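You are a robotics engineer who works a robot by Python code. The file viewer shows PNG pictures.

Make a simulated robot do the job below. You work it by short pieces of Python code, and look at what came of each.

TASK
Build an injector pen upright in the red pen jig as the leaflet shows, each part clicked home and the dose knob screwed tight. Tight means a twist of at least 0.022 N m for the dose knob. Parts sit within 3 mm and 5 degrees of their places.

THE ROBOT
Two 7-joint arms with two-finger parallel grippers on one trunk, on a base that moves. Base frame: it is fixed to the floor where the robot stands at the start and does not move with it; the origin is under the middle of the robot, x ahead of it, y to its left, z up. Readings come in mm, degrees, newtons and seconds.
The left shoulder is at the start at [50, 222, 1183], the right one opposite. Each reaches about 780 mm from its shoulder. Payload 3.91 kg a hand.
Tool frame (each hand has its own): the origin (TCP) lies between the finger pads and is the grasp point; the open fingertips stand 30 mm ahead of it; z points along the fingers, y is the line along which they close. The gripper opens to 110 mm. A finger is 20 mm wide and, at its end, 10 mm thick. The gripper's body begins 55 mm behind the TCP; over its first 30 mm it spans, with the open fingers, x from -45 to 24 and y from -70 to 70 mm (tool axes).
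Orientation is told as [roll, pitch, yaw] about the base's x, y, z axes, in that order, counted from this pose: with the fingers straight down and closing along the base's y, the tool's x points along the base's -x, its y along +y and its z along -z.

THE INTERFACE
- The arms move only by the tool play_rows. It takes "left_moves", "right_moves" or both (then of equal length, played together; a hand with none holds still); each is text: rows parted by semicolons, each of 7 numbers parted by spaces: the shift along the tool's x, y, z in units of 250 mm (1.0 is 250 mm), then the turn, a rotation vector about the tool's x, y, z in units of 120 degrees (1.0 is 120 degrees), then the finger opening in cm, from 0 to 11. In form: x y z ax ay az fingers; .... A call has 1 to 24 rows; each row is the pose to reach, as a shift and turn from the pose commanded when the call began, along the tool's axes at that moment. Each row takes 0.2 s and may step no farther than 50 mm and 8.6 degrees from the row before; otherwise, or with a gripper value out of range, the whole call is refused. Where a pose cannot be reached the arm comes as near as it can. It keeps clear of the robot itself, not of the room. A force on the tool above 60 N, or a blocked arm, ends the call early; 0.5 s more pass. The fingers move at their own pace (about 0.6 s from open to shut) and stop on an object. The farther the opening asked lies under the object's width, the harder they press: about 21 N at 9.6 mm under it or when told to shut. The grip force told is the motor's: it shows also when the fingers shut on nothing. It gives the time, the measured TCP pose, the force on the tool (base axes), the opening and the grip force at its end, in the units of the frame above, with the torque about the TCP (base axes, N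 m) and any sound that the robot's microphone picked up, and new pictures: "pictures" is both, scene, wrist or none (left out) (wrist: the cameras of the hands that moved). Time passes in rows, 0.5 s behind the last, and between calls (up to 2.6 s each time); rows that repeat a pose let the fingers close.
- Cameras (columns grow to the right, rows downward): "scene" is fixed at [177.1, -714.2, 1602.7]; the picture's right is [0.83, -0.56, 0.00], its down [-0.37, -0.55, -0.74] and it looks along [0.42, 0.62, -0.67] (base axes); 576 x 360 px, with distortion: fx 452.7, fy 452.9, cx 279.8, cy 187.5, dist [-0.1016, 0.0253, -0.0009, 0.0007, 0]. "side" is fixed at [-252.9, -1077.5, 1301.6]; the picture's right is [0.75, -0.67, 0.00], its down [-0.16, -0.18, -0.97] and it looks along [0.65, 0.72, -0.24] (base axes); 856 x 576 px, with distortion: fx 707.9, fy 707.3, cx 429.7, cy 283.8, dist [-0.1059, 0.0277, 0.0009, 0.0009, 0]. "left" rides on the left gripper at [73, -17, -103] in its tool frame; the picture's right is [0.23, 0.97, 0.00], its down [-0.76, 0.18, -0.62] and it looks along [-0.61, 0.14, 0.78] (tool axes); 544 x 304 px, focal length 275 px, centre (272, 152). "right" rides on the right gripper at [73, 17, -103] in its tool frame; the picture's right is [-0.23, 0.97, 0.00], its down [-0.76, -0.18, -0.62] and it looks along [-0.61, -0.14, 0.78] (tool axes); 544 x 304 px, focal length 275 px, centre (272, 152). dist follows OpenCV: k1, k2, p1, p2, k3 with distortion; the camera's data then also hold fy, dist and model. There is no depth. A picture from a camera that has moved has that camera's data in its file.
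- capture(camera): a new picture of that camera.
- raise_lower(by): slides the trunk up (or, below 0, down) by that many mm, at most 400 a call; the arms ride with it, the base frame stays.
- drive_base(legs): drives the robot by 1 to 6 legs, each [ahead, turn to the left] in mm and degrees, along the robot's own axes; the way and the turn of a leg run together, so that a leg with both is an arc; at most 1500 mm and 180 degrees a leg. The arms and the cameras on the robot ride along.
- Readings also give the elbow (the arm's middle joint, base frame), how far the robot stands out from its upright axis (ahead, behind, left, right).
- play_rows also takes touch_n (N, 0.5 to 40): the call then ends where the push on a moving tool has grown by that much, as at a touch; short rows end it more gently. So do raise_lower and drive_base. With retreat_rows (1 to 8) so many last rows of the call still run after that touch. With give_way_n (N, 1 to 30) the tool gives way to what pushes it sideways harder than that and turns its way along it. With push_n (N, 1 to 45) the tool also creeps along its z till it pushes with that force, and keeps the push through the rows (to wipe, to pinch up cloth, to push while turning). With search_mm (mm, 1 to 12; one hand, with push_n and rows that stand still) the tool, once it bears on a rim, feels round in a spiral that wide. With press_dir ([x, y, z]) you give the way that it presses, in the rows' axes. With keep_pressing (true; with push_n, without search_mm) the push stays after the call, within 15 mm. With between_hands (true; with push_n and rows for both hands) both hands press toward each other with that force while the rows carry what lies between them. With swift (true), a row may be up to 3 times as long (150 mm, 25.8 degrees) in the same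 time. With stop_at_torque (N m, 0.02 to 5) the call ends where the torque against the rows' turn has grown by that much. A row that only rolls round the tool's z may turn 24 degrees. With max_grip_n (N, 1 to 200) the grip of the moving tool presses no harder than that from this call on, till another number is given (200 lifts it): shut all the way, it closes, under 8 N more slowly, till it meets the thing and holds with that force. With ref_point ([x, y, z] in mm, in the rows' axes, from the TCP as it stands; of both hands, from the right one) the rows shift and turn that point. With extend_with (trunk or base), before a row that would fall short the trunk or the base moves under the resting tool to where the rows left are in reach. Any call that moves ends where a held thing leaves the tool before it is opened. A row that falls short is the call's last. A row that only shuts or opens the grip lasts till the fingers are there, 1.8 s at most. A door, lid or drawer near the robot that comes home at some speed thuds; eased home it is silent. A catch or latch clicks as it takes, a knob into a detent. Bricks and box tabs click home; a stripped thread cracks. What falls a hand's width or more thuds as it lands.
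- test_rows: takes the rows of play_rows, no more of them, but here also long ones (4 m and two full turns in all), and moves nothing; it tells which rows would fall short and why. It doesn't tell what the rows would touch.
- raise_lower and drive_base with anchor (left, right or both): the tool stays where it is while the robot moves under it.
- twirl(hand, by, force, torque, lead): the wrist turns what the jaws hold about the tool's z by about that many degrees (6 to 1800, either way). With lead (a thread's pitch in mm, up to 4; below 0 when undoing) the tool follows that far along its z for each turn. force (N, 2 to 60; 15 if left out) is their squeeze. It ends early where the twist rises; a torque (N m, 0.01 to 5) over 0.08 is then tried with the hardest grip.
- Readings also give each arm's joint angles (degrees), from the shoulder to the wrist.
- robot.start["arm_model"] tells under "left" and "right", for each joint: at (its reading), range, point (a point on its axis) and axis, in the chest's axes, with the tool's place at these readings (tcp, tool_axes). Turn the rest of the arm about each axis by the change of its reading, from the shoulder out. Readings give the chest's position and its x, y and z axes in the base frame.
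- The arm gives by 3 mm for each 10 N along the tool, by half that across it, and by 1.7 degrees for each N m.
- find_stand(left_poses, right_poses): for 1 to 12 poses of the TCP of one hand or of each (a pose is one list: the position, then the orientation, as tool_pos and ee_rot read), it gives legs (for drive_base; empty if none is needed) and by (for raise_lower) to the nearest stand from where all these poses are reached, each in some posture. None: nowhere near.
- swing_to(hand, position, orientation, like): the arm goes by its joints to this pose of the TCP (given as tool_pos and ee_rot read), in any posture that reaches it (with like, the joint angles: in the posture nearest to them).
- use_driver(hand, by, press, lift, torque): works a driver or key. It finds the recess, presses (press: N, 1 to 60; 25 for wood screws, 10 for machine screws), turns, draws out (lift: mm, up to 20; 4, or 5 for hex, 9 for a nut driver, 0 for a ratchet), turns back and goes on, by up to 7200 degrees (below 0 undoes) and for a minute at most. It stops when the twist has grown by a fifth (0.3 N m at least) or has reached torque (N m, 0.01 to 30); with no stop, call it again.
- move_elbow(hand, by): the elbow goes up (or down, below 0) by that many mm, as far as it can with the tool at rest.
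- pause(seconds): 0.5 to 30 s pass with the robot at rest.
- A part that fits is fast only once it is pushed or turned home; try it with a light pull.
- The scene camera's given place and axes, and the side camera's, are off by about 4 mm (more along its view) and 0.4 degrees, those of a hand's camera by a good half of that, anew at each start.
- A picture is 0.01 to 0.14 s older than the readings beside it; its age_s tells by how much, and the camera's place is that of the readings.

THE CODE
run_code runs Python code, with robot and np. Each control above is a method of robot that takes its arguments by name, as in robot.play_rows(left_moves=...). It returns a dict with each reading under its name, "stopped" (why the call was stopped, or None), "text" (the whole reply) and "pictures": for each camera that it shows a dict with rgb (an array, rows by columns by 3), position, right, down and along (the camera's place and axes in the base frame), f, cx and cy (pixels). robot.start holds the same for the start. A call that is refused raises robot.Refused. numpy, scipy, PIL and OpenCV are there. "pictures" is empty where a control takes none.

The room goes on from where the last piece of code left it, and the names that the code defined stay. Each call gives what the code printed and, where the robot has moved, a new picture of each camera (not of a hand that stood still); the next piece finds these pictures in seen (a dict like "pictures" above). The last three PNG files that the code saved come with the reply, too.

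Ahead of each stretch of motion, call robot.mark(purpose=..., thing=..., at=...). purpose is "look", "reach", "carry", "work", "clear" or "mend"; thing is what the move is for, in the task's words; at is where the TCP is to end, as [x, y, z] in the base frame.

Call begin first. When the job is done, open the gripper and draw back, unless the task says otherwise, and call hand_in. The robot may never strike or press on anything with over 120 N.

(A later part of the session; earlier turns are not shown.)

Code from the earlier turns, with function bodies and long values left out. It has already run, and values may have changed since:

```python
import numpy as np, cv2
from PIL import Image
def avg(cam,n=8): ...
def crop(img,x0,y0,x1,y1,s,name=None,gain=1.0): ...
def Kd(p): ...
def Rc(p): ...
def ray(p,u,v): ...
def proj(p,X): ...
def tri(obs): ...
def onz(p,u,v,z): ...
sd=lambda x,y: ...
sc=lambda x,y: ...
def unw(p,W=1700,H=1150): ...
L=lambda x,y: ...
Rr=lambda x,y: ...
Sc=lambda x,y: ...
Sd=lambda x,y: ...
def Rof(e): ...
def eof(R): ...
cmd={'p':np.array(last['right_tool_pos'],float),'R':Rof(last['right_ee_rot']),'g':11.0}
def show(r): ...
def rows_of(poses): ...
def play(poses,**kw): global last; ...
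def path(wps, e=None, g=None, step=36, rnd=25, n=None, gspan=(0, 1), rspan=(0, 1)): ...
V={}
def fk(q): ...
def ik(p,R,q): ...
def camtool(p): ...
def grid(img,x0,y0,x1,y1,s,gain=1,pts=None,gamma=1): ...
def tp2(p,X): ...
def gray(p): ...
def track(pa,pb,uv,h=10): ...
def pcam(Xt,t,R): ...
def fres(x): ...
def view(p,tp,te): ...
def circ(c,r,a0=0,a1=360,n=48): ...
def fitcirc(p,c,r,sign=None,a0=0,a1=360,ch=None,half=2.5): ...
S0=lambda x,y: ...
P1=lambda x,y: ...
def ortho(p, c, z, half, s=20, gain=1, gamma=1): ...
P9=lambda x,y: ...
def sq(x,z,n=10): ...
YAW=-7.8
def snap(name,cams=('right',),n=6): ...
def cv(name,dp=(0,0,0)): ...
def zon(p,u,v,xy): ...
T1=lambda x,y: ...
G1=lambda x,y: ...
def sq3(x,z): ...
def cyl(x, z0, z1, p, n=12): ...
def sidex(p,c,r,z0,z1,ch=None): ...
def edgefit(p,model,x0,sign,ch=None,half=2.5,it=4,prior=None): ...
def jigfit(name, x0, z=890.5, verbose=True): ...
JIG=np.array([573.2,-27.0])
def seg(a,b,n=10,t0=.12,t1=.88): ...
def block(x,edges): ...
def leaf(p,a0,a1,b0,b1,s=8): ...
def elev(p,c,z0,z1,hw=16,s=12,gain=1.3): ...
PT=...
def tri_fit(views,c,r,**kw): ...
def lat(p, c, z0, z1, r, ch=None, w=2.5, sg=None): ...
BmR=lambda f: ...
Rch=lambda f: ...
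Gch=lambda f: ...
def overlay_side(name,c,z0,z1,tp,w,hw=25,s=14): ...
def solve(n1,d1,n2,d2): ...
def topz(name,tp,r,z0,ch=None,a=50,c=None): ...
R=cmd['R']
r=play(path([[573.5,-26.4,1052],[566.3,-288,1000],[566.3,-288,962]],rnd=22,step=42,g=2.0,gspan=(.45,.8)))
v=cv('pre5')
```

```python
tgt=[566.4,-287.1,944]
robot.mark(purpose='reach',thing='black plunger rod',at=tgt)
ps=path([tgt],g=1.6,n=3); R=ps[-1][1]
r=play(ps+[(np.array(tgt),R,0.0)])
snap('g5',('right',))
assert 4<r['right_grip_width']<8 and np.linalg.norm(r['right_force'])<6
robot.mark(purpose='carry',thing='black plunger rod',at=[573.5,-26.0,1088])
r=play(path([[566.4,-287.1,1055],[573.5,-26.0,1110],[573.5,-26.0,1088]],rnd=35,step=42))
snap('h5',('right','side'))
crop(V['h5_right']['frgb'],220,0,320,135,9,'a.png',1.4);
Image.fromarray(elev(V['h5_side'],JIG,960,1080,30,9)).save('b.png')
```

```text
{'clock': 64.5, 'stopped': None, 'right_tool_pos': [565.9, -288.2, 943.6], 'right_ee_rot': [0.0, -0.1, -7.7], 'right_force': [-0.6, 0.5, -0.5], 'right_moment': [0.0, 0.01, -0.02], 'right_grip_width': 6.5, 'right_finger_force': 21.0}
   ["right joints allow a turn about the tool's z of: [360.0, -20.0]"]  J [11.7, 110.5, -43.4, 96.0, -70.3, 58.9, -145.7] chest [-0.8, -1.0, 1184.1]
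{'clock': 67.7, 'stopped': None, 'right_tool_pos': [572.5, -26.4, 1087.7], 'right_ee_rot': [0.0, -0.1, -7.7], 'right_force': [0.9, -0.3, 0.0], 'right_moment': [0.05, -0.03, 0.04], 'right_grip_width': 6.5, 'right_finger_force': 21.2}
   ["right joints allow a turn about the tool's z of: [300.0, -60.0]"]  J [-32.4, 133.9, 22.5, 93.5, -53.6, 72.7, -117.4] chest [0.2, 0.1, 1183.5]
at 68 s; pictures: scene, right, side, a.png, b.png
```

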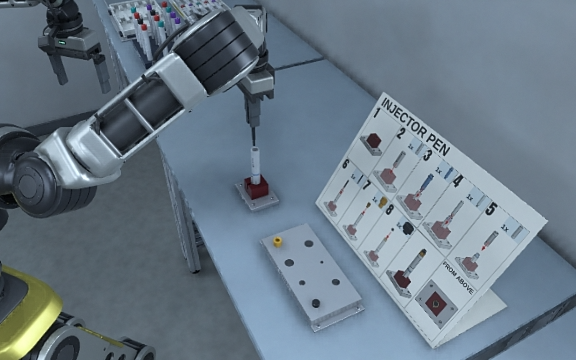

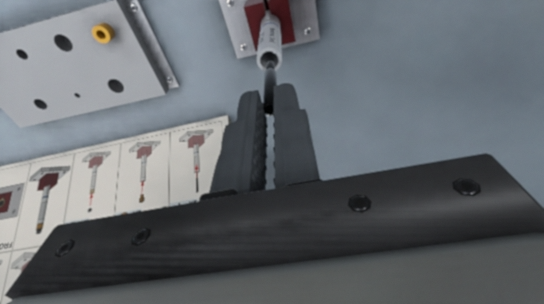

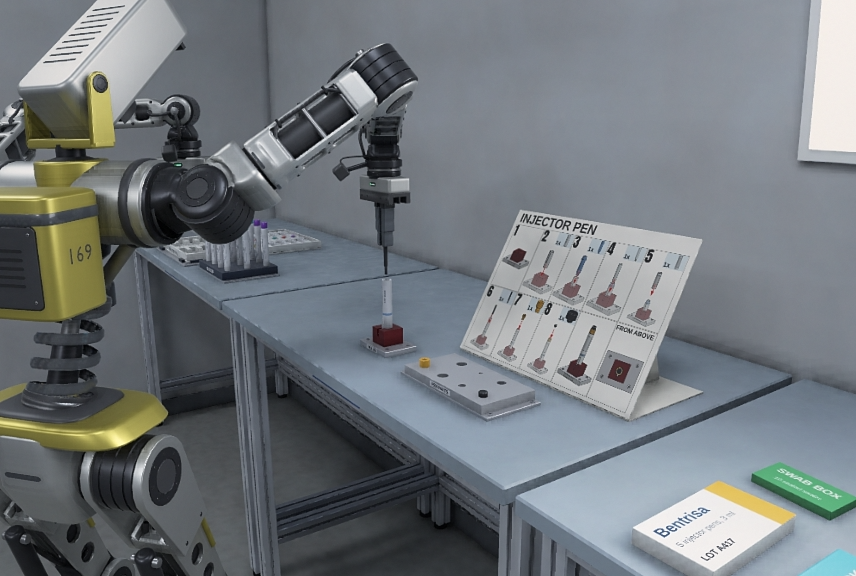

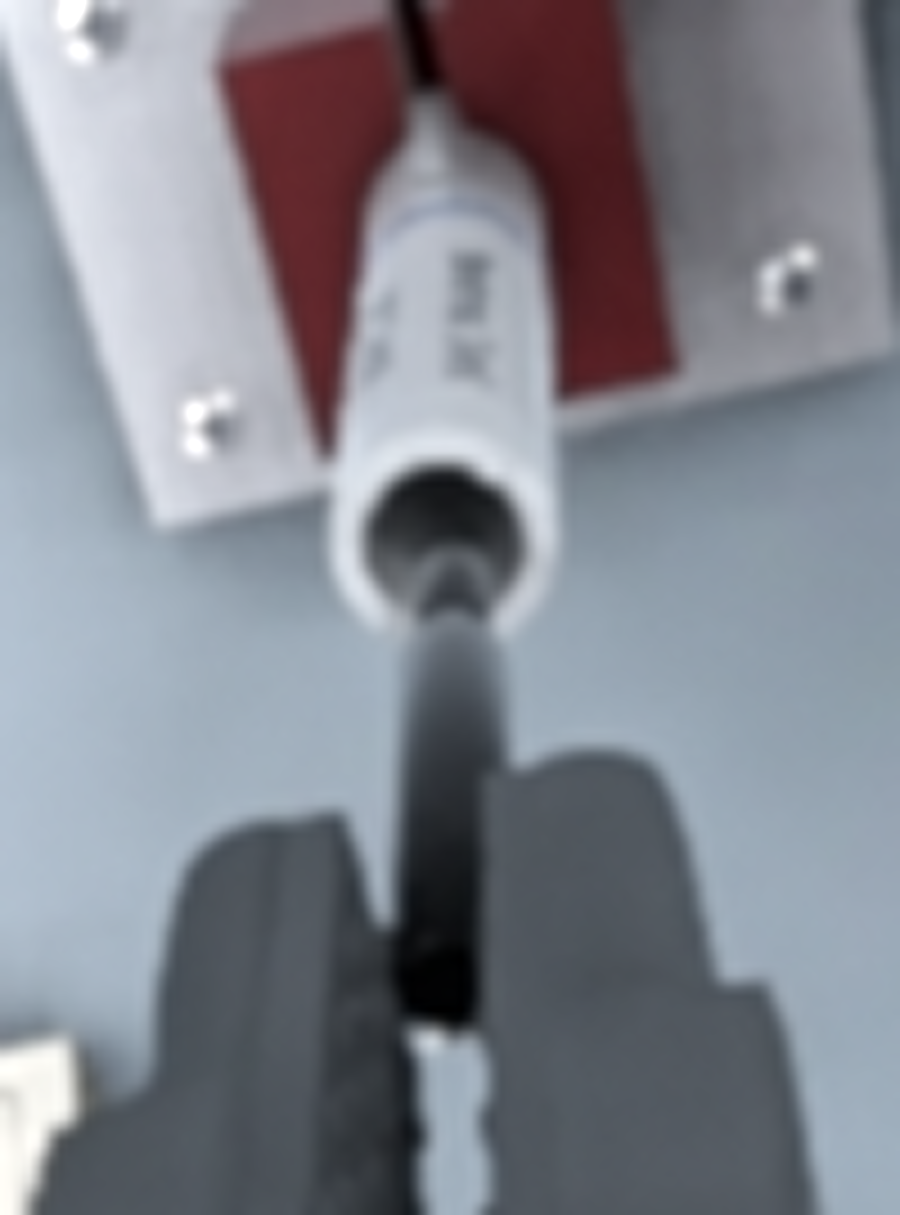

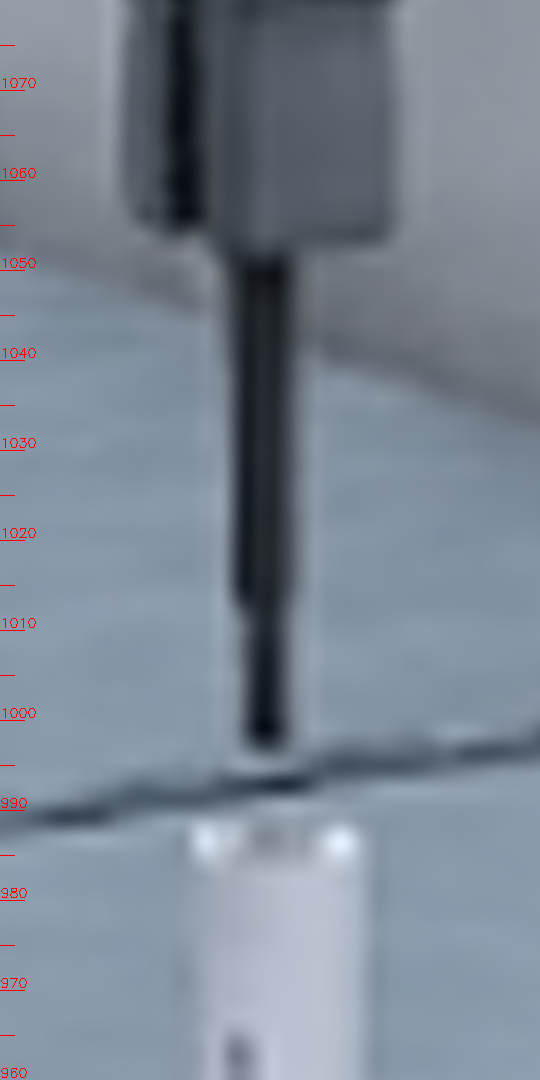

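```python
p=V['h5_side'];v=cv('h5');c=np.array([573.5,-26.0])
Image.fromarray(leaf(v,0,.8,.5,1.02,5)[:, :]).save('a.png')
vv=dict(v);vv['frgb']=v['frgb']*.8;Image.fromarray(leaf(vv,0,.8,.5,1.02,5)).save('a.png')
print('side rod',lat(p,JIG,999,1008,2.3,Gch,2),lat(p,JIG,1015,1028,3.5,Gch,2),lat(p,JIG,1035,1048,3.5,Gch,2),'barrel',lat(p,JIG,970,983,9.5,Gch),lat(p,JIG,950,965,9.5,Gch),lat(p,JIG,922,938,9.5,Gch),lat(p,JIG,897,910,9.5,Gch))
print('hand rod',lat(v,c,1003,1010,2.3,Gch,1.2),lat(v,c,1018,1030,3.5,Gch,1.2),lat(v,c,1032,1042,3.5,Gch,1.2),'barrel',lat(v,c,975,987,9.5,Gch,2),lat(v,c,986,989,6.6,Gch,2),lat(v,c,930,950,9.5,Gch,2),lat(v,c,900,915,9.5,Gch,2))
for z in (987,989): print(z,fitcirc(v,[*c,z],6.6,None,30,290,half=2)[:2])
```

```text
side rod (np.float64(-0.55), np.float64(4.1), array([ 0.79, -0.62])) (np.float64(-0.85), np.float64(6.6), array([ 0.79, -0.62])) (np.float64(-0.93), np.float64(6.45), array([ 0.79, -0.62])) barrel (np.float64(1.28), np.float64(18.55), array([ 0.79, -0.62])) (np.float64(1.48), np.float64(17.75), array([ 0.79, -0.62])) (np.float64(1.25), np.float64(17.9), array([ 0.79, -0.62])) (np.float64(0.83), np.float64(18.65), array([ 0.79, -0.62]))
hand rod (np.float64(0.1), np.float64(5.7), array([-0.37, -0.93])) (np.float64(0.07), np.float64(7.15), array([-0.37, -0.93])) (np.float64(0.65), np.float64(5.9), array([-0.37, -0.93])) barrel (np.float64(1.05), np.float64(18.9), array([-0.37, -0.93])) (np.float64(1.15), np.float64(12.5), array([-0.37, -0.93])) (np.float64(0.73), np.float64(19.95), array([-0.37, -0.93])) (np.float64(0.58), np.float64(19.65), array([-0.37, -0.93]))
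987 (array([575.33188648, -27.93691907,   6.67035559]), np.float64(0.12518972793660665))
989 (array([574.65109186, -27.6529445 ,   6.60512682]), np.float64(0.1241232071873849))
at 68 s; pictures: a.png
```

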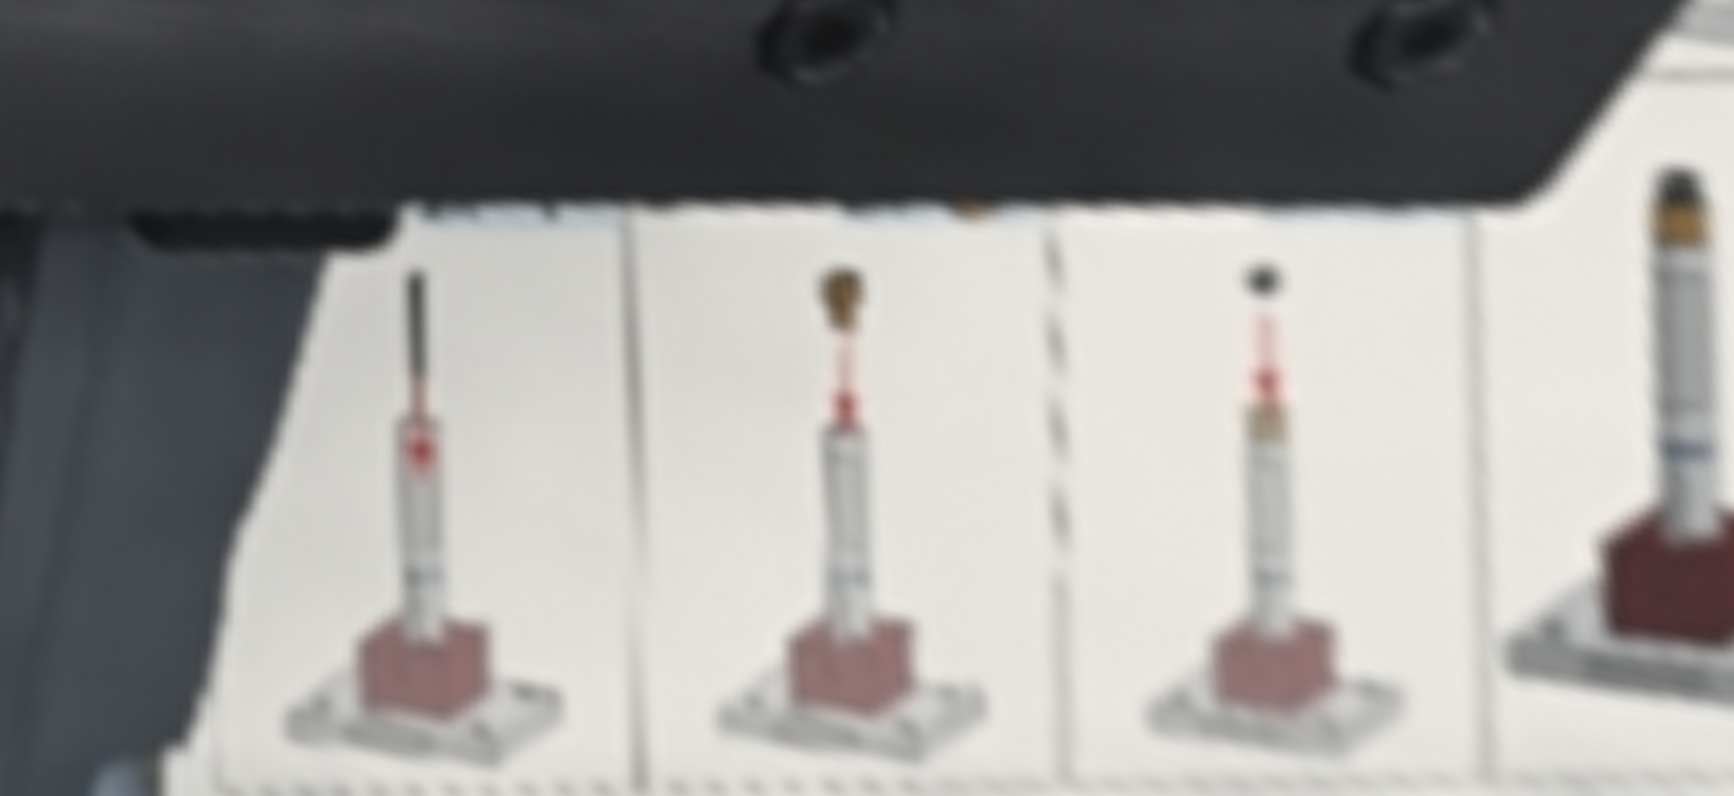

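```python
robot.mark(purpose='carry',thing='black plunger rod',at=[574.8,-27.4,1022])
xy=[574.8,-27.4];R=cmd['R']
ps=[(np.array([*xy,z]),R,0) for z in [1084]+list(np.arange(1079,1030,-5))+[1030,1026.5,1024,1022,1020,1018,1016]]
r=play(ps,touch_n=4)
snap('i5',('right','side'))
tp=jigfit('i5',[573.8,-26.6,r['right_tool_pos'][2]])
crop(V['i5_right']['frgb'],220,0,320,135,7,'a.png',1.4);
Image.fromarray(elev(V['i5_side'],JIG,950,1040,30,9)).save('b.png')
```

```text
{'clock': 71.8, 'stopped': "stopped in row 18 (right hand): the force on the tool changed by as much as was asked; the commanded pose now lies on the row's line, as far along as the tool got", 'right_tool_pos': [574.2, -26.5, 1021.2], 'right_ee_rot': [0.1, -0.1, -7.7], 'right_force': [-0.6, 0.0, 3.1], 'right_moment': [0.03, 0.0, 0.02], 'right_grip_width': 6.5, 'right_finger_force': 21.1}
   ["right joints allow a turn about the tool's z of: [300.0, -60.0]", "stopped in row 18 (right hand): the force on the tool changed by as much as was asked; the commanded pose now lies on the row's line, as far along as the tool got"]  J [-39.8, 132.8, 20.8, 95.7, -57.6, 63.4, -115.8] chest [-0.0, 0.1, 1183.5]
i5 tool rel. jig [ 574.43  -27.75 1021.39] yaw -7.8 rms 0.07 40
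at 72 s; pictures: scene, right, side, a.png, b.png
```

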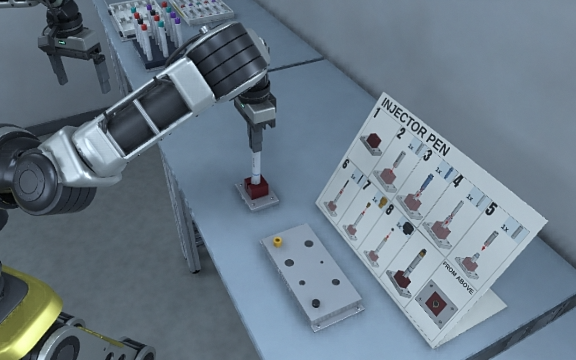

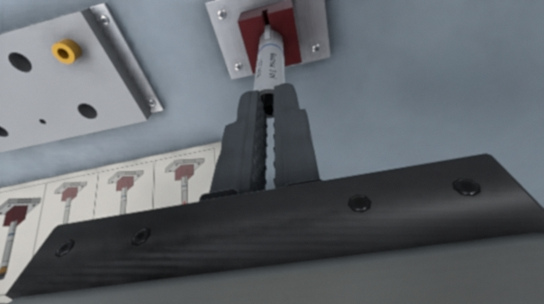

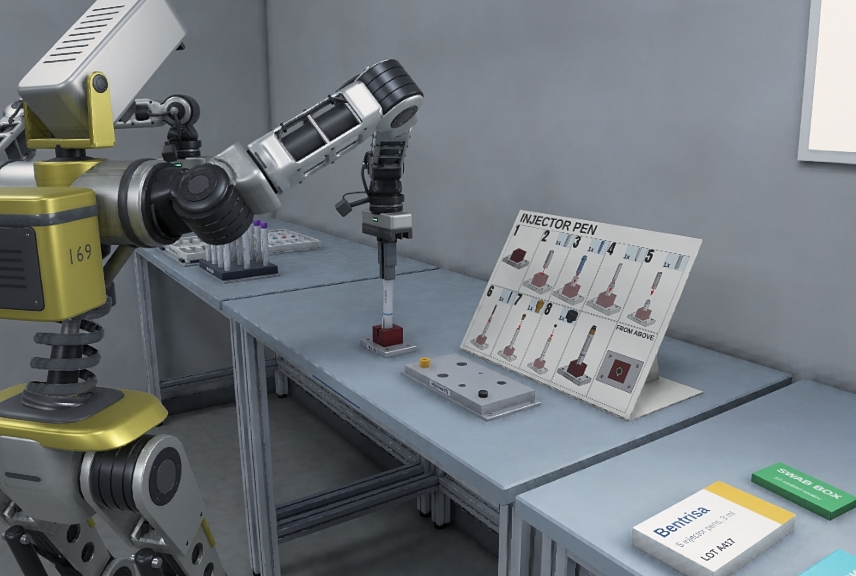

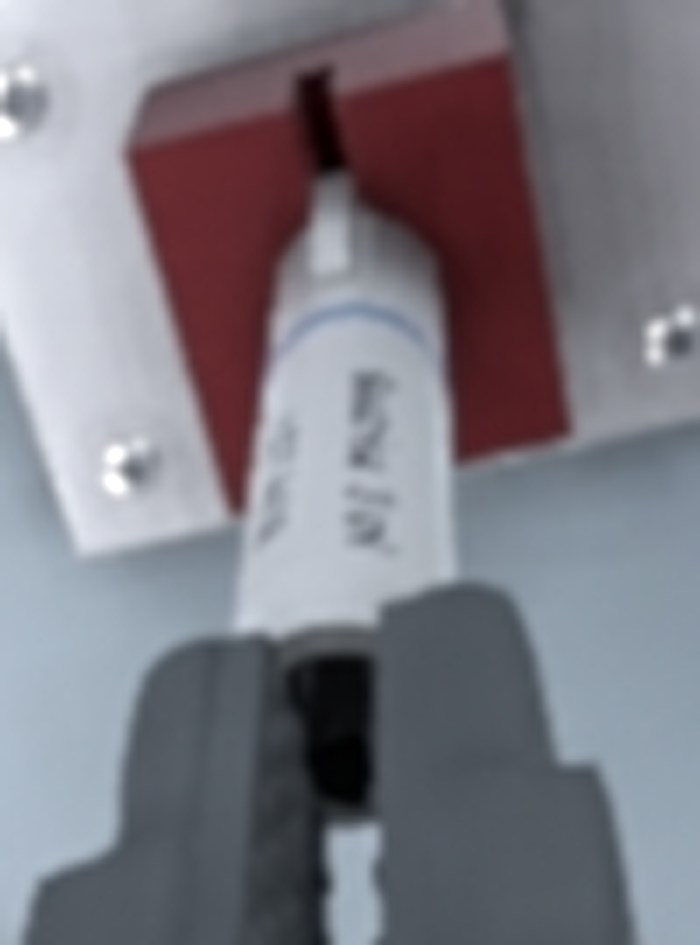

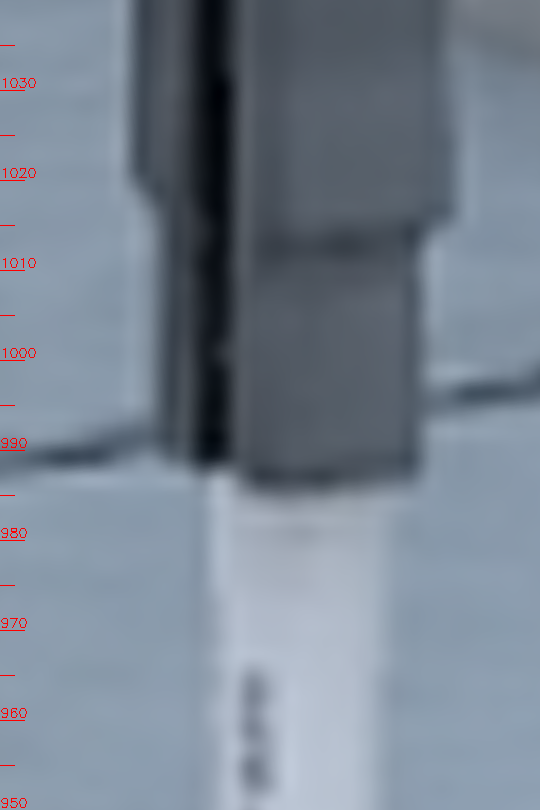

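```python
v=view(V['i5_right'],tp,[0,0,YAW]); print('rod top before',topz('i5',tp,3.5,997,c=tp[:2]))
cmd.update(p=np.array([574.5,-27.5,1020.0]),R=Rof([0,0,YAW]))
robot.mark(purpose='clear',thing='black plunger rod',at=[574.3,-27.3,1034])
p0=cmd['p'].copy();R=cmd['R']
r=play([(p0+[0,0,2],R,1.5),(p0+[0,0,6],R,1.5),(p0+[0,0,13],R,1.5)])
snap('r5',('right','side'))
tp=jigfit('r5',[574.2,-27.4,1033])
crop(V['r5_right']['frgb'],230,40,310,130,11,'a.png',1.5);
Image.fromarray(elev(V['r5_side'],JIG,960,1020,30,12)).save('b.png')
```

```text
rod top before (array([-2.6000e-01,  9.9651e+02]), np.float64(0.32))
{'clock': 72.8, 'stopped': None, 'right_tool_pos': [574.1, -28.2, 1033.4], 'right_ee_rot': [0.1, 0.0, -7.7], 'right_force': [-0.1, -0.3, 0.3], 'right_moment': [-0.02, 0.01, 0.01], 'right_grip_width': 14.6, 'right_finger_force': 0.1}
   ["right joints allow a turn about the tool's z of: [300.0, -60.0]"]  J [-38.1, 132.8, 21.0, 95.5, -56.9, 65.2, -116.1] chest [0.2, 0.1, 1183.5]
r5 tool rel. jig [ 573.98  -27.92 1034.62] yaw -7.87 rms 0.06 40
at 73 s; pictures: scene, right, side, a.png, b.png
```

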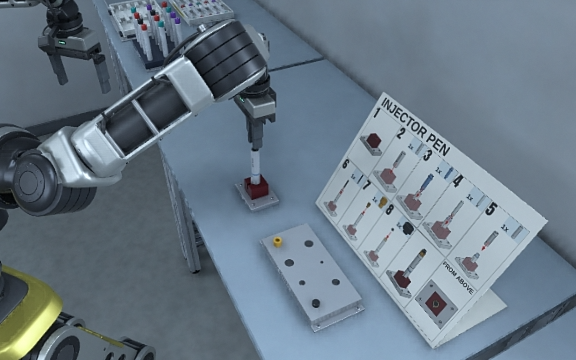

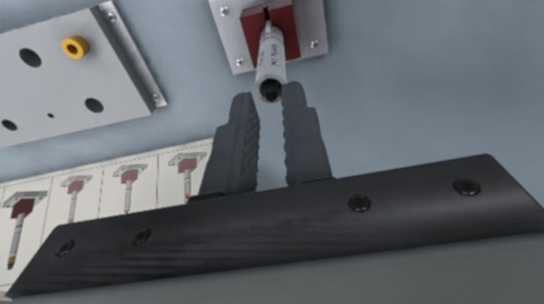

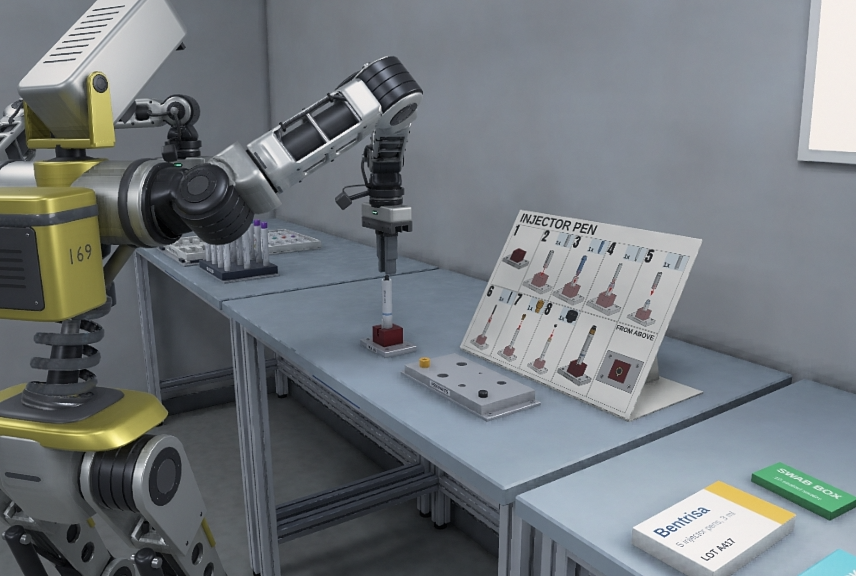

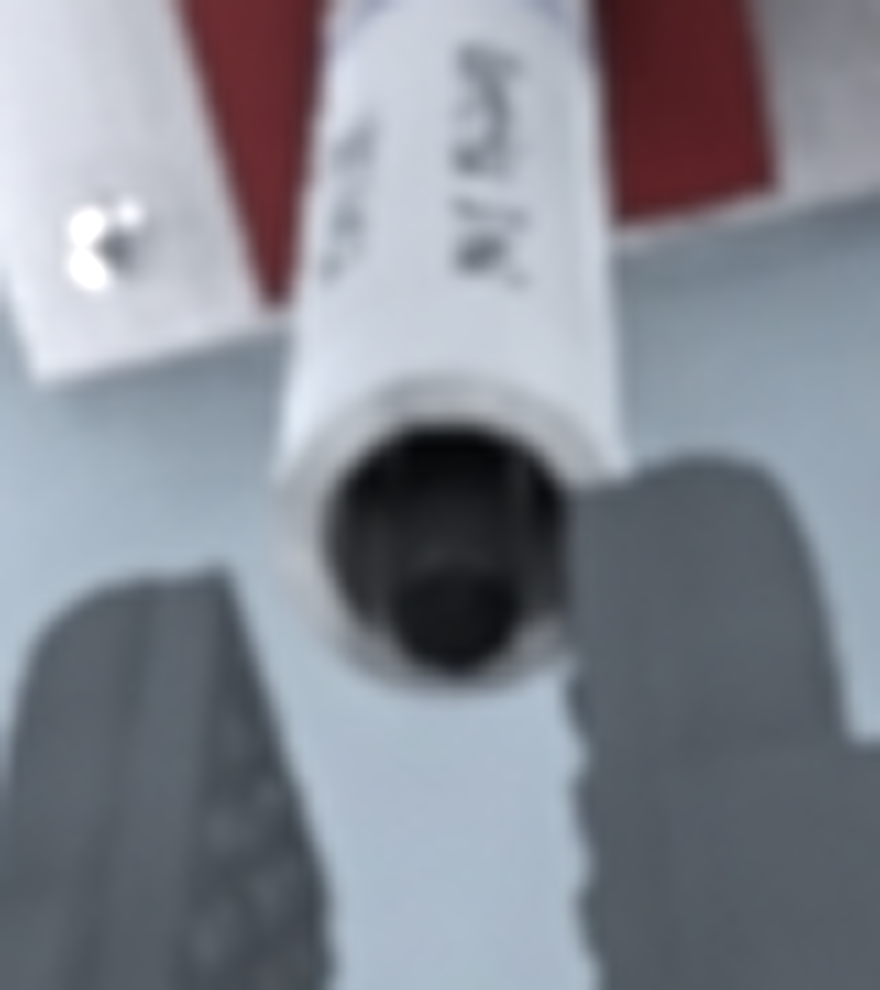

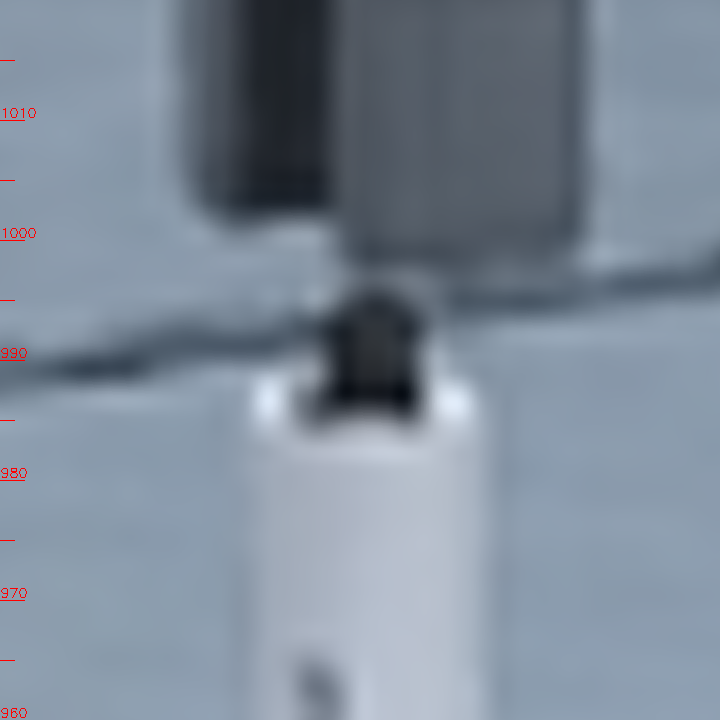

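```python
robot.mark(purpose='work',thing='black plunger rod',at=[574.5,-27.3,1024])
xy=[574.6,-27.2]
ps=[(np.array([*xy,z]),R,0) for z in (1032,1030,1027.5,1025,1022.5,1020,1018,1016.5,1015)]
r=play(ps,touch_n=15)
snap('p5',('right','side'))
tp=jigfit('p5',[574.2,-27.4,r['right_tool_pos'][2]+.5])
Image.fromarray(elev(V['p5_side'],JIG,960,1020,30,12)).save('b.png')
```

```text
{'clock': 75.0, 'stopped': "stopped in row 9 (right hand): the force on the tool changed by as much as was asked; the commanded pose now lies on the row's line, as far along as the tool got", 'right_tool_pos': [575.3, -26.5, 1027.3], 'right_ee_rot': [0.1, -0.4, -7.6], 'right_force': [0.5, -0.6, 3.3], 'right_moment': [-0.02, -0.01, -0.02], 'right_grip_width': 0.2, 'right_finger_force': 16.0}
   ["right joints allow a turn about the tool's z of: [300.0, -60.0]", "stopped in row 9 (right hand): the force on the tool changed by as much as was asked; the commanded pose now lies on the row's line, as far along as the tool got"]  J [-39.2, 132.9, 21.1, 95.3, -57.3, 64.1, -116.0] chest [-0.5, 1.6, 1183.2]
p5 tool rel. jig [ 575.8   -26.16 1028.  ] yaw -7.83 rms 0.06 40
at 75 s; pictures: scene, right, side, b.png
```

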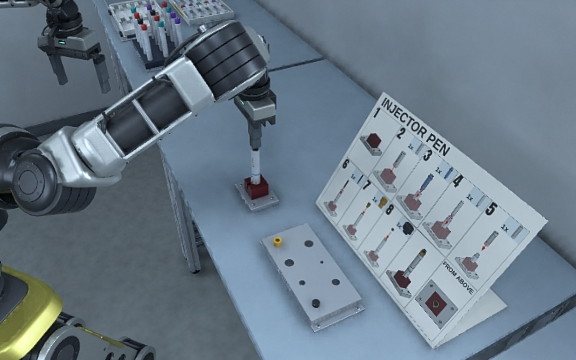

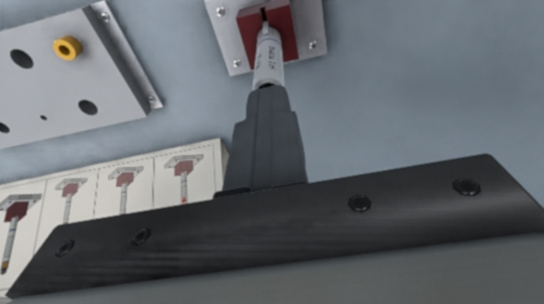

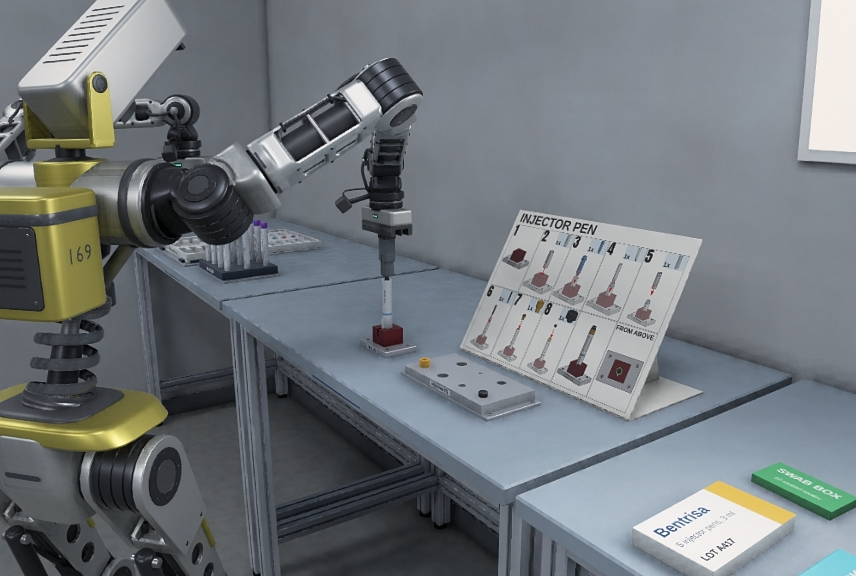

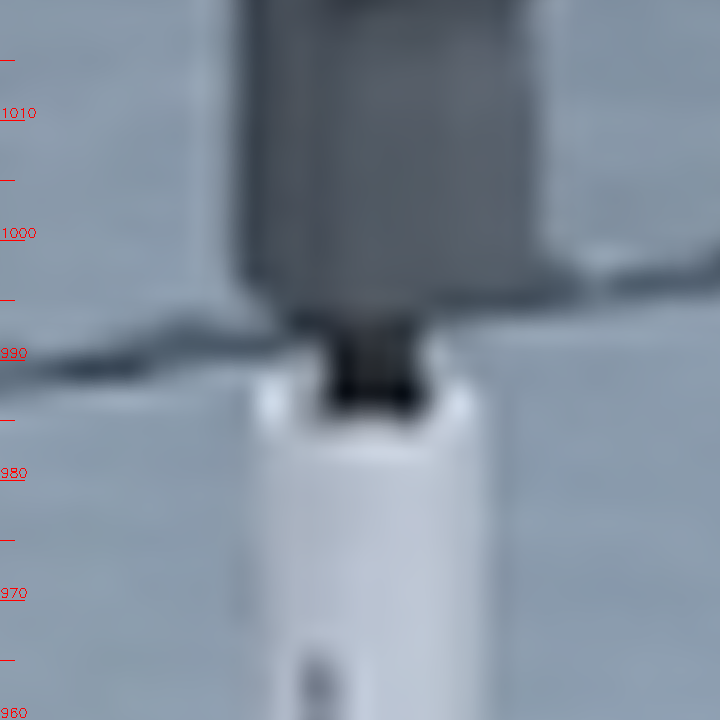

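```python
cmd.update(p=np.array([574.8,-27.0,1025.2]),R=Rof([0,0,YAW]),g=0)
robot.mark(purpose='reach',thing='dose knob',at=[517.8,-198.3,928])
r=play(path([[574.8,-27.0,1050],[560,-75,1045],[517.8,-198.3,965],[517.8,-198.3,928]],rnd=25,step=42,g=3.0,gspan=(.3,.75)))
snap('pre6',('right','side'))
crop(V['pre6_right']['frgb'],220,40,320,140,8,'a.png',1.2);
Image.fromarray(np.hstack([elev(V['pre6_side'],PT['knob'],860,920,30,12),elev(V['pre6_side'],JIG,950,1010,25,12)])).save('c.png')
v=cv('pre6')
for z in (882,884,886):
    c=np.array([517.8,-198.3,z]); print(z,'in',fitcirc(v,c,3.7,None,ch=v['frgb'][...,0],half=3)[:2],'out',fitcirc(v,c,9,None,-100,60,ch=BmR(v['frgb']),half=3)[:2])
for z in (871,873): print(z,'foot',fitcirc(v,[517.8,-198.3,z],9,None,90,230,ch=BmR(v['frgb']),half=3)[:2])
```

```text
{'clock': 77.9, 'stopped': None, 'right_tool_pos': [517.4, -198.0, 929.6], 'right_ee_rot': [-0.2, 0.0, -7.7], 'right_force': [0.0, -0.3, -0.4], 'right_moment': [0.01, 0.01, 0.0], 'right_grip_width': 35.3, 'right_finger_force': 0.1}
   ["right joints allow a turn about the tool's z of: [340.0, -50.0]"]  J [2.5, 109.7, -31.6, 113.0, -81.0, 56.7, -122.0] chest [0.7, -1.2, 1183.5]
882 in (array([ 519.34918515, -198.11102298,    4.59690571]), np.float64(0.15431327882562826)) out (array([ 519.25164139, -198.05016174,    9.01370139]), np.float64(0.053360162689255065))
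884 in (array([ 518.41912426, -197.74998402,    4.53591963]), np.float64(0.1560910891989427)) out (array([ 518.3230464 , -197.68962751,    8.89066889]), np.float64(0.055215964574707684))
886 in (array([ 517.48683021, -197.38723129,    4.47441683]), np.float64(0.15521350352718558)) out (array([ 517.39314312, -197.32883927,    8.76866316]), np.float64(0.05659640108240822))
871 foot (array([ 518.64781675, -197.78929959,    8.94371424]), np.float64(0.04780811280223938))
873 foot (array([ 517.78850968, -197.45429384,    8.8300893 ]), np.float64(0.048370274746241455))
at 78 s; pictures: scene, right, side, a.png, c.png
```

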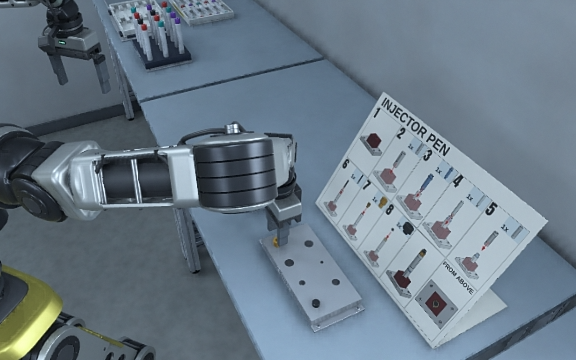

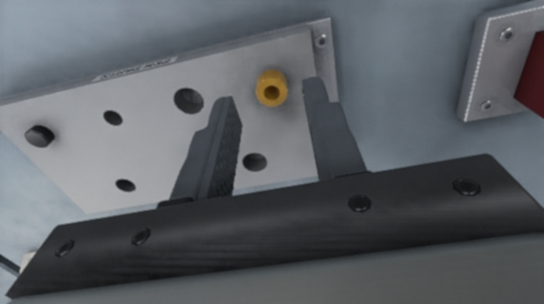

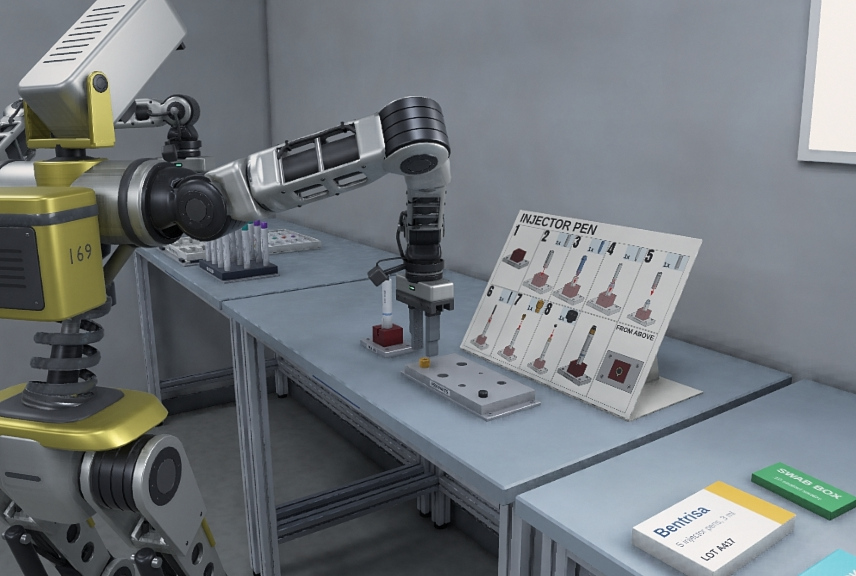

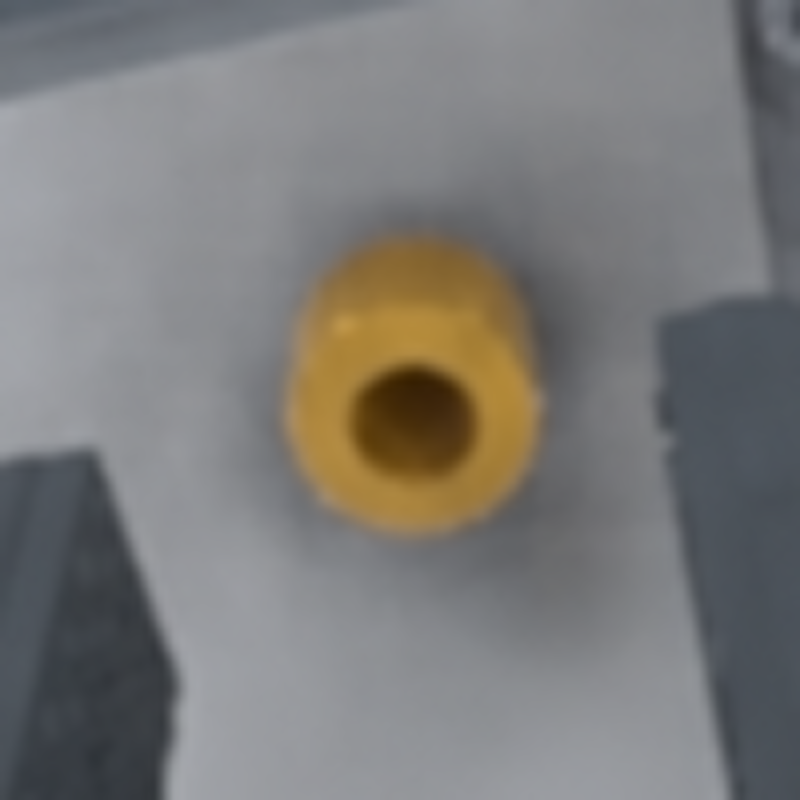

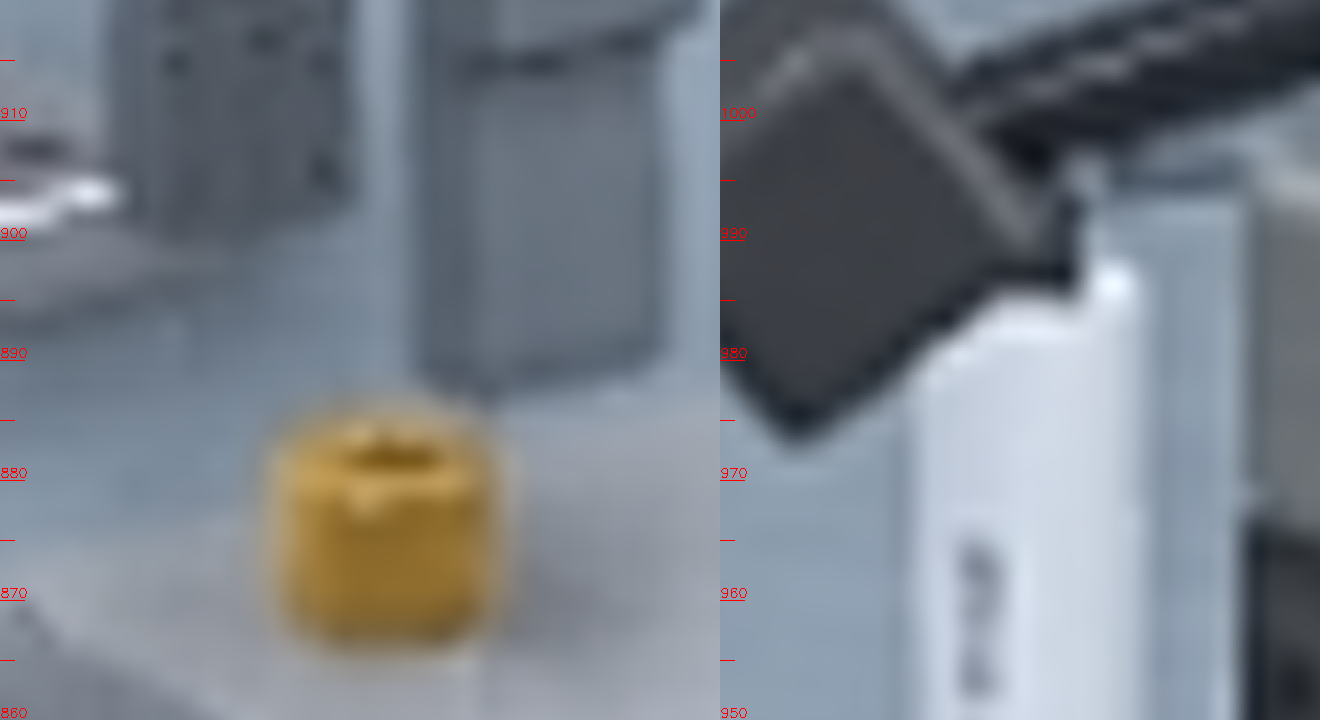

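```python
tgt=[517.9,-197.55,905]
robot.mark(purpose='reach',thing='dose knob',at=tgt)
ps=path([tgt],g=2.8,n=3); R=ps[-1][1]
r=play(ps+[(np.array(tgt),R,0.0)])
snap('g6',('right','side'))
assert 15<r['right_grip_width']<19 and np.linalg.norm(r['right_force'])<6
robot.mark(purpose='carry',thing='dose knob',at=[574.5,-27.2,1056])
r=play(path([[517.9,-197.55,975],[560,-75,1072],[574.5,-27.2,1074],[574.5,-27.2,1056]],rnd=30,step=42))
snap('h6',('right','side'))
crop(V['h6_right']['frgb'],220,20,320,145,9,'a.png',1.4);
Image.fromarray(elev(V['h6_side'],JIG,960,1050,30,11)).save('b.png')
```

```text
{'clock': 79.4, 'stopped': None, 'right_tool_pos': [517.8, -198.5, 904.9], 'right_ee_rot': [-0.1, 0.1, -7.7], 'right_force': [-0.3, 0.6, -0.1], 'right_moment': [0.02, 0.01, -0.03], 'right_grip_width': 17.4, 'right_finger_force': 20.7}
   ["right joints allow a turn about the tool's z of: [340.0, -50.0]"]  J [-0.1, 106.1, -30.9, 111.9, -84.9, 55.8, -120.5] chest [0.7, -1.2, 1183.5]
{'clock': 82.0, 'stopped': None, 'right_tool_pos': [574.3, -26.9, 1056.8], 'right_ee_rot': [-0.1, 0.1, -7.7], 'right_force': [-0.4, 0.0, 0.1], 'right_moment': [-0.01, 0.0, 0.03], 'right_grip_width': 17.4, 'right_finger_force': 21.1}
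   ["right joints allow a turn about the tool's z of: [300.0, -60.0]"]  J [-36.1, 132.6, 22.3, 94.7, -56.1, 68.8, -116.6] chest [-1.0, 1.0, 1184.7]
at 82 s; pictures: scene, right, side, a.png, b.png
```

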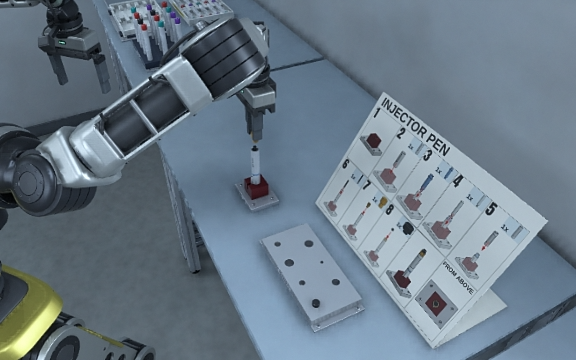

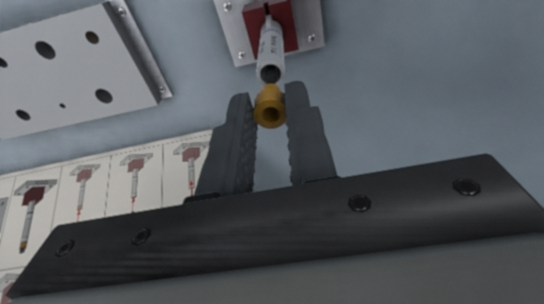

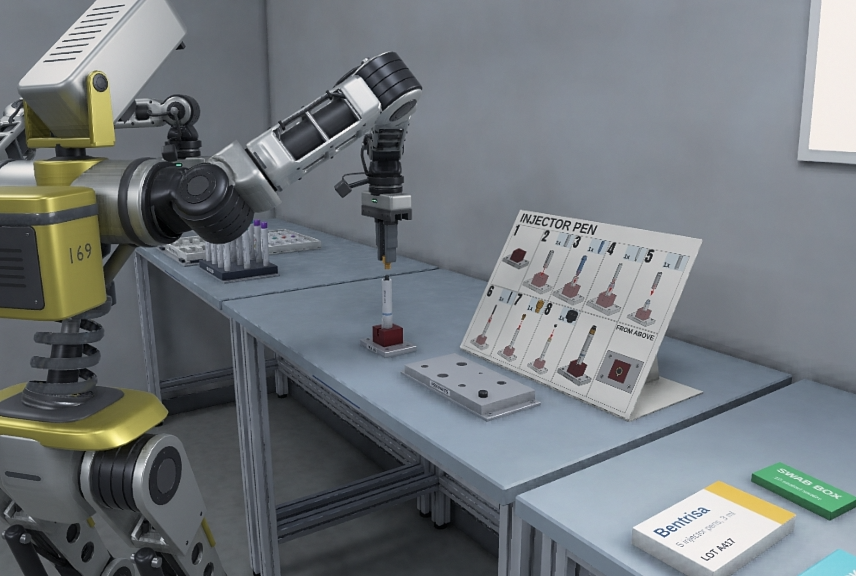

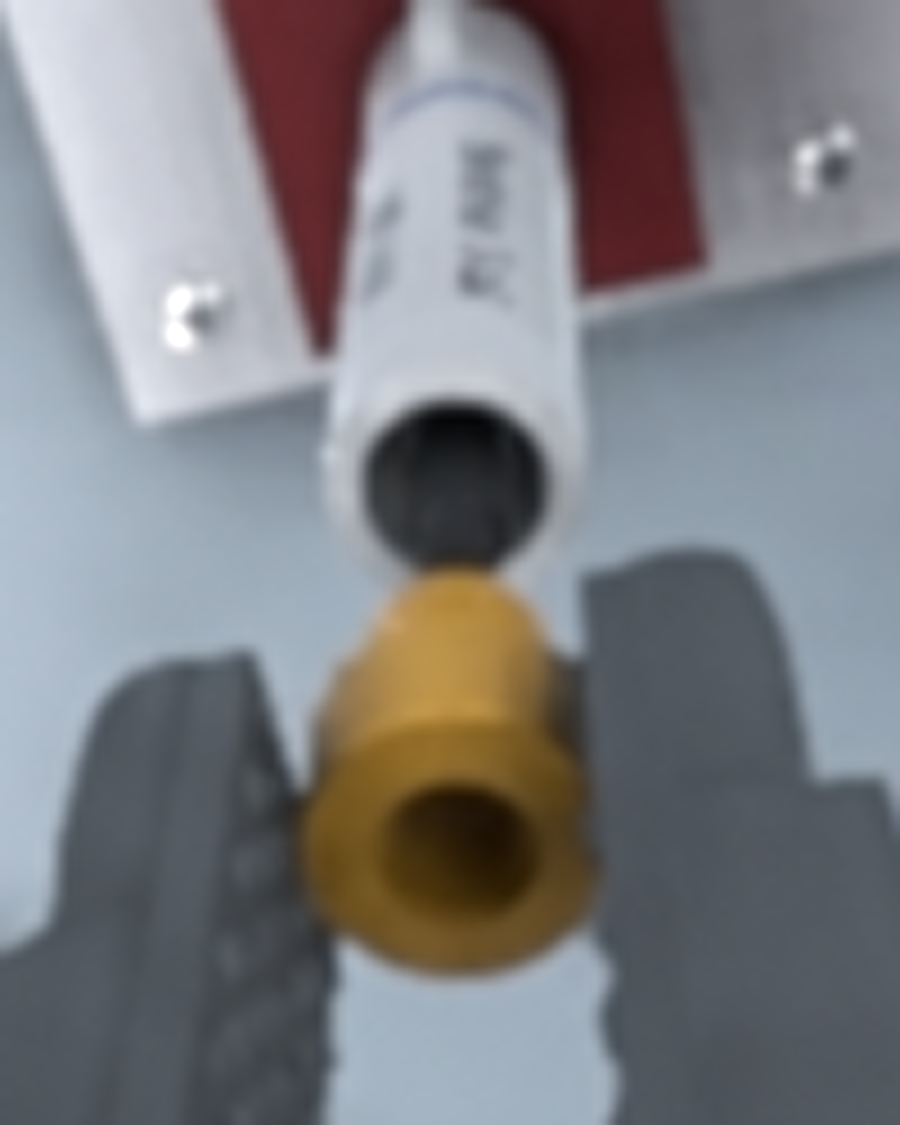

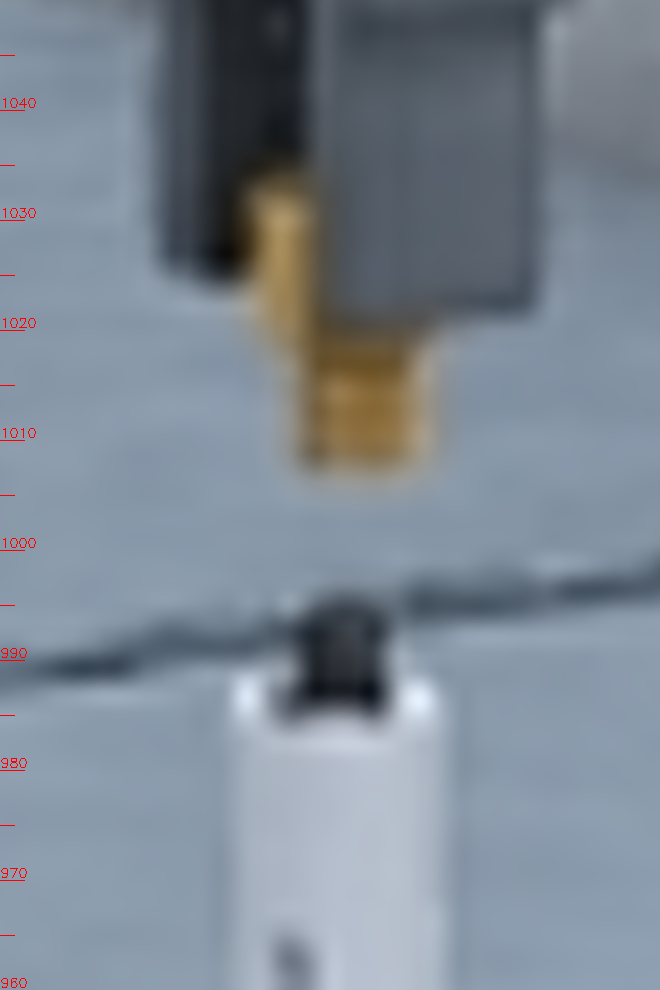

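```python
p=V['h6_side'];v=cv('h6');c=np.array([574.5,-27.2]);Bch=lambda f:f[...,2]
print('side stem',lat(p,JIG,1010,1016,6.2,Bch,3.8),'rod',lat(p,JIG,987,990,3.5,Gch,2),'barrel',lat(p,JIG,970,983,9.5,Gch),lat(p,JIG,950,965,9.5,Gch),lat(p,JIG,897,910,9.5,Gch))
print('hand barrel',lat(v,c,975,987,9.5,Gch,2),lat(v,c,988,990,6.6,Gch,2),lat(v,c,900,915,9.5,Gch,2),'knob',lat(v,c,1034,1036,4.55,Rch,1.5))
for z in (988,989,990): print(z,fitcirc(v,[*c,z],6.6,None,30,290,half=2)[:2])
for z in (1035,1036,1037): print(z,'knob in',fitcirc(v,[*c,z],4.55,None,ch=v['frgb'][...,0],half=2)[:2],'out',fitcirc(v,[*c,z],9,None,-70,20,ch=v['frgb'][...,2],half=2)[:2])
print('stem',fitcirc(v,[*c,1011],6.2,None,100,220,ch=BmR(v['frgb']),half=2)[:2])
print(V['h6_right']['right'],V['h6_right']['along'],v['along'])
im=grid(v['frgb'],245,55,295,135,14,1.3,np.vstack([proj(v,circ([*c,z],r)[0]) for z,r in [(989,6.6),(1011,6.2),(1036,4.55),(1036,9)]]));Image.fromarray(im).save('b.png')
```

```text
side stem (np.float64(2.3), np.float64(9.9), array([ 0.79, -0.62])) rod (np.float64(1.2), np.float64(8.0), array([ 0.79, -0.62])) barrel (np.float64(0.95), np.float64(19.0), array([ 0.79, -0.62])) (np.float64(1.18), np.float64(18.35), array([ 0.79, -0.62])) (np.float64(1.13), np.float64(17.55), array([ 0.79, -0.62]))
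hand barrel (np.float64(-0.02), np.float64(15.05), array([-0.37, -0.93])) (np.float64(0.08), np.float64(12.95), array([-0.37, -0.93])) (np.float64(-0.42), np.float64(20.25), array([-0.37, -0.93])) knob (np.float64(-0.3), np.float64(8.1), array([-0.37, -0.93]))
988 (array([573.73925874, -26.95837791,   6.63069851]), np.float64(0.08854676902863544))
989 (array([573.34266748, -26.79949855,   6.59101535]), np.float64(0.09070400903490812))
990 (array([572.95115295, -26.64314055,   6.55202075]), np.float64(0.09070401075904397))
1035 knob in (array([575.83751953, -27.33363552,   4.55462898]), np.float64(0.3496052202543091)) out (array([575.87387977, -27.44091096,   8.53762231]), np.float64(0.03717381067130293))
1036 knob in (array([575.27706311, -27.11141877,   4.51646154]), np.float64(0.35435744778465855)) out (array([575.32315878, -27.22282395,   8.46181461]), np.float64(0.038137018333867914))
1037 knob in (array([574.7220243, -26.8931771,   4.4803692]), np.float64(0.3526287440523688)) out (array([574.77081407, -27.00569824,   8.38802825]), np.float64(0.039722141324576986))
stem (array([574.25605077, -26.88021467,   4.75721994]), np.float64(0.10908900040390426))
[0.3559 0.9345 0.    ] [ 0.5816 -0.2215 -0.7828] [ 0.58260339 -0.22460926 -0.78110433]
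at 82 s; pictures: b.png
```

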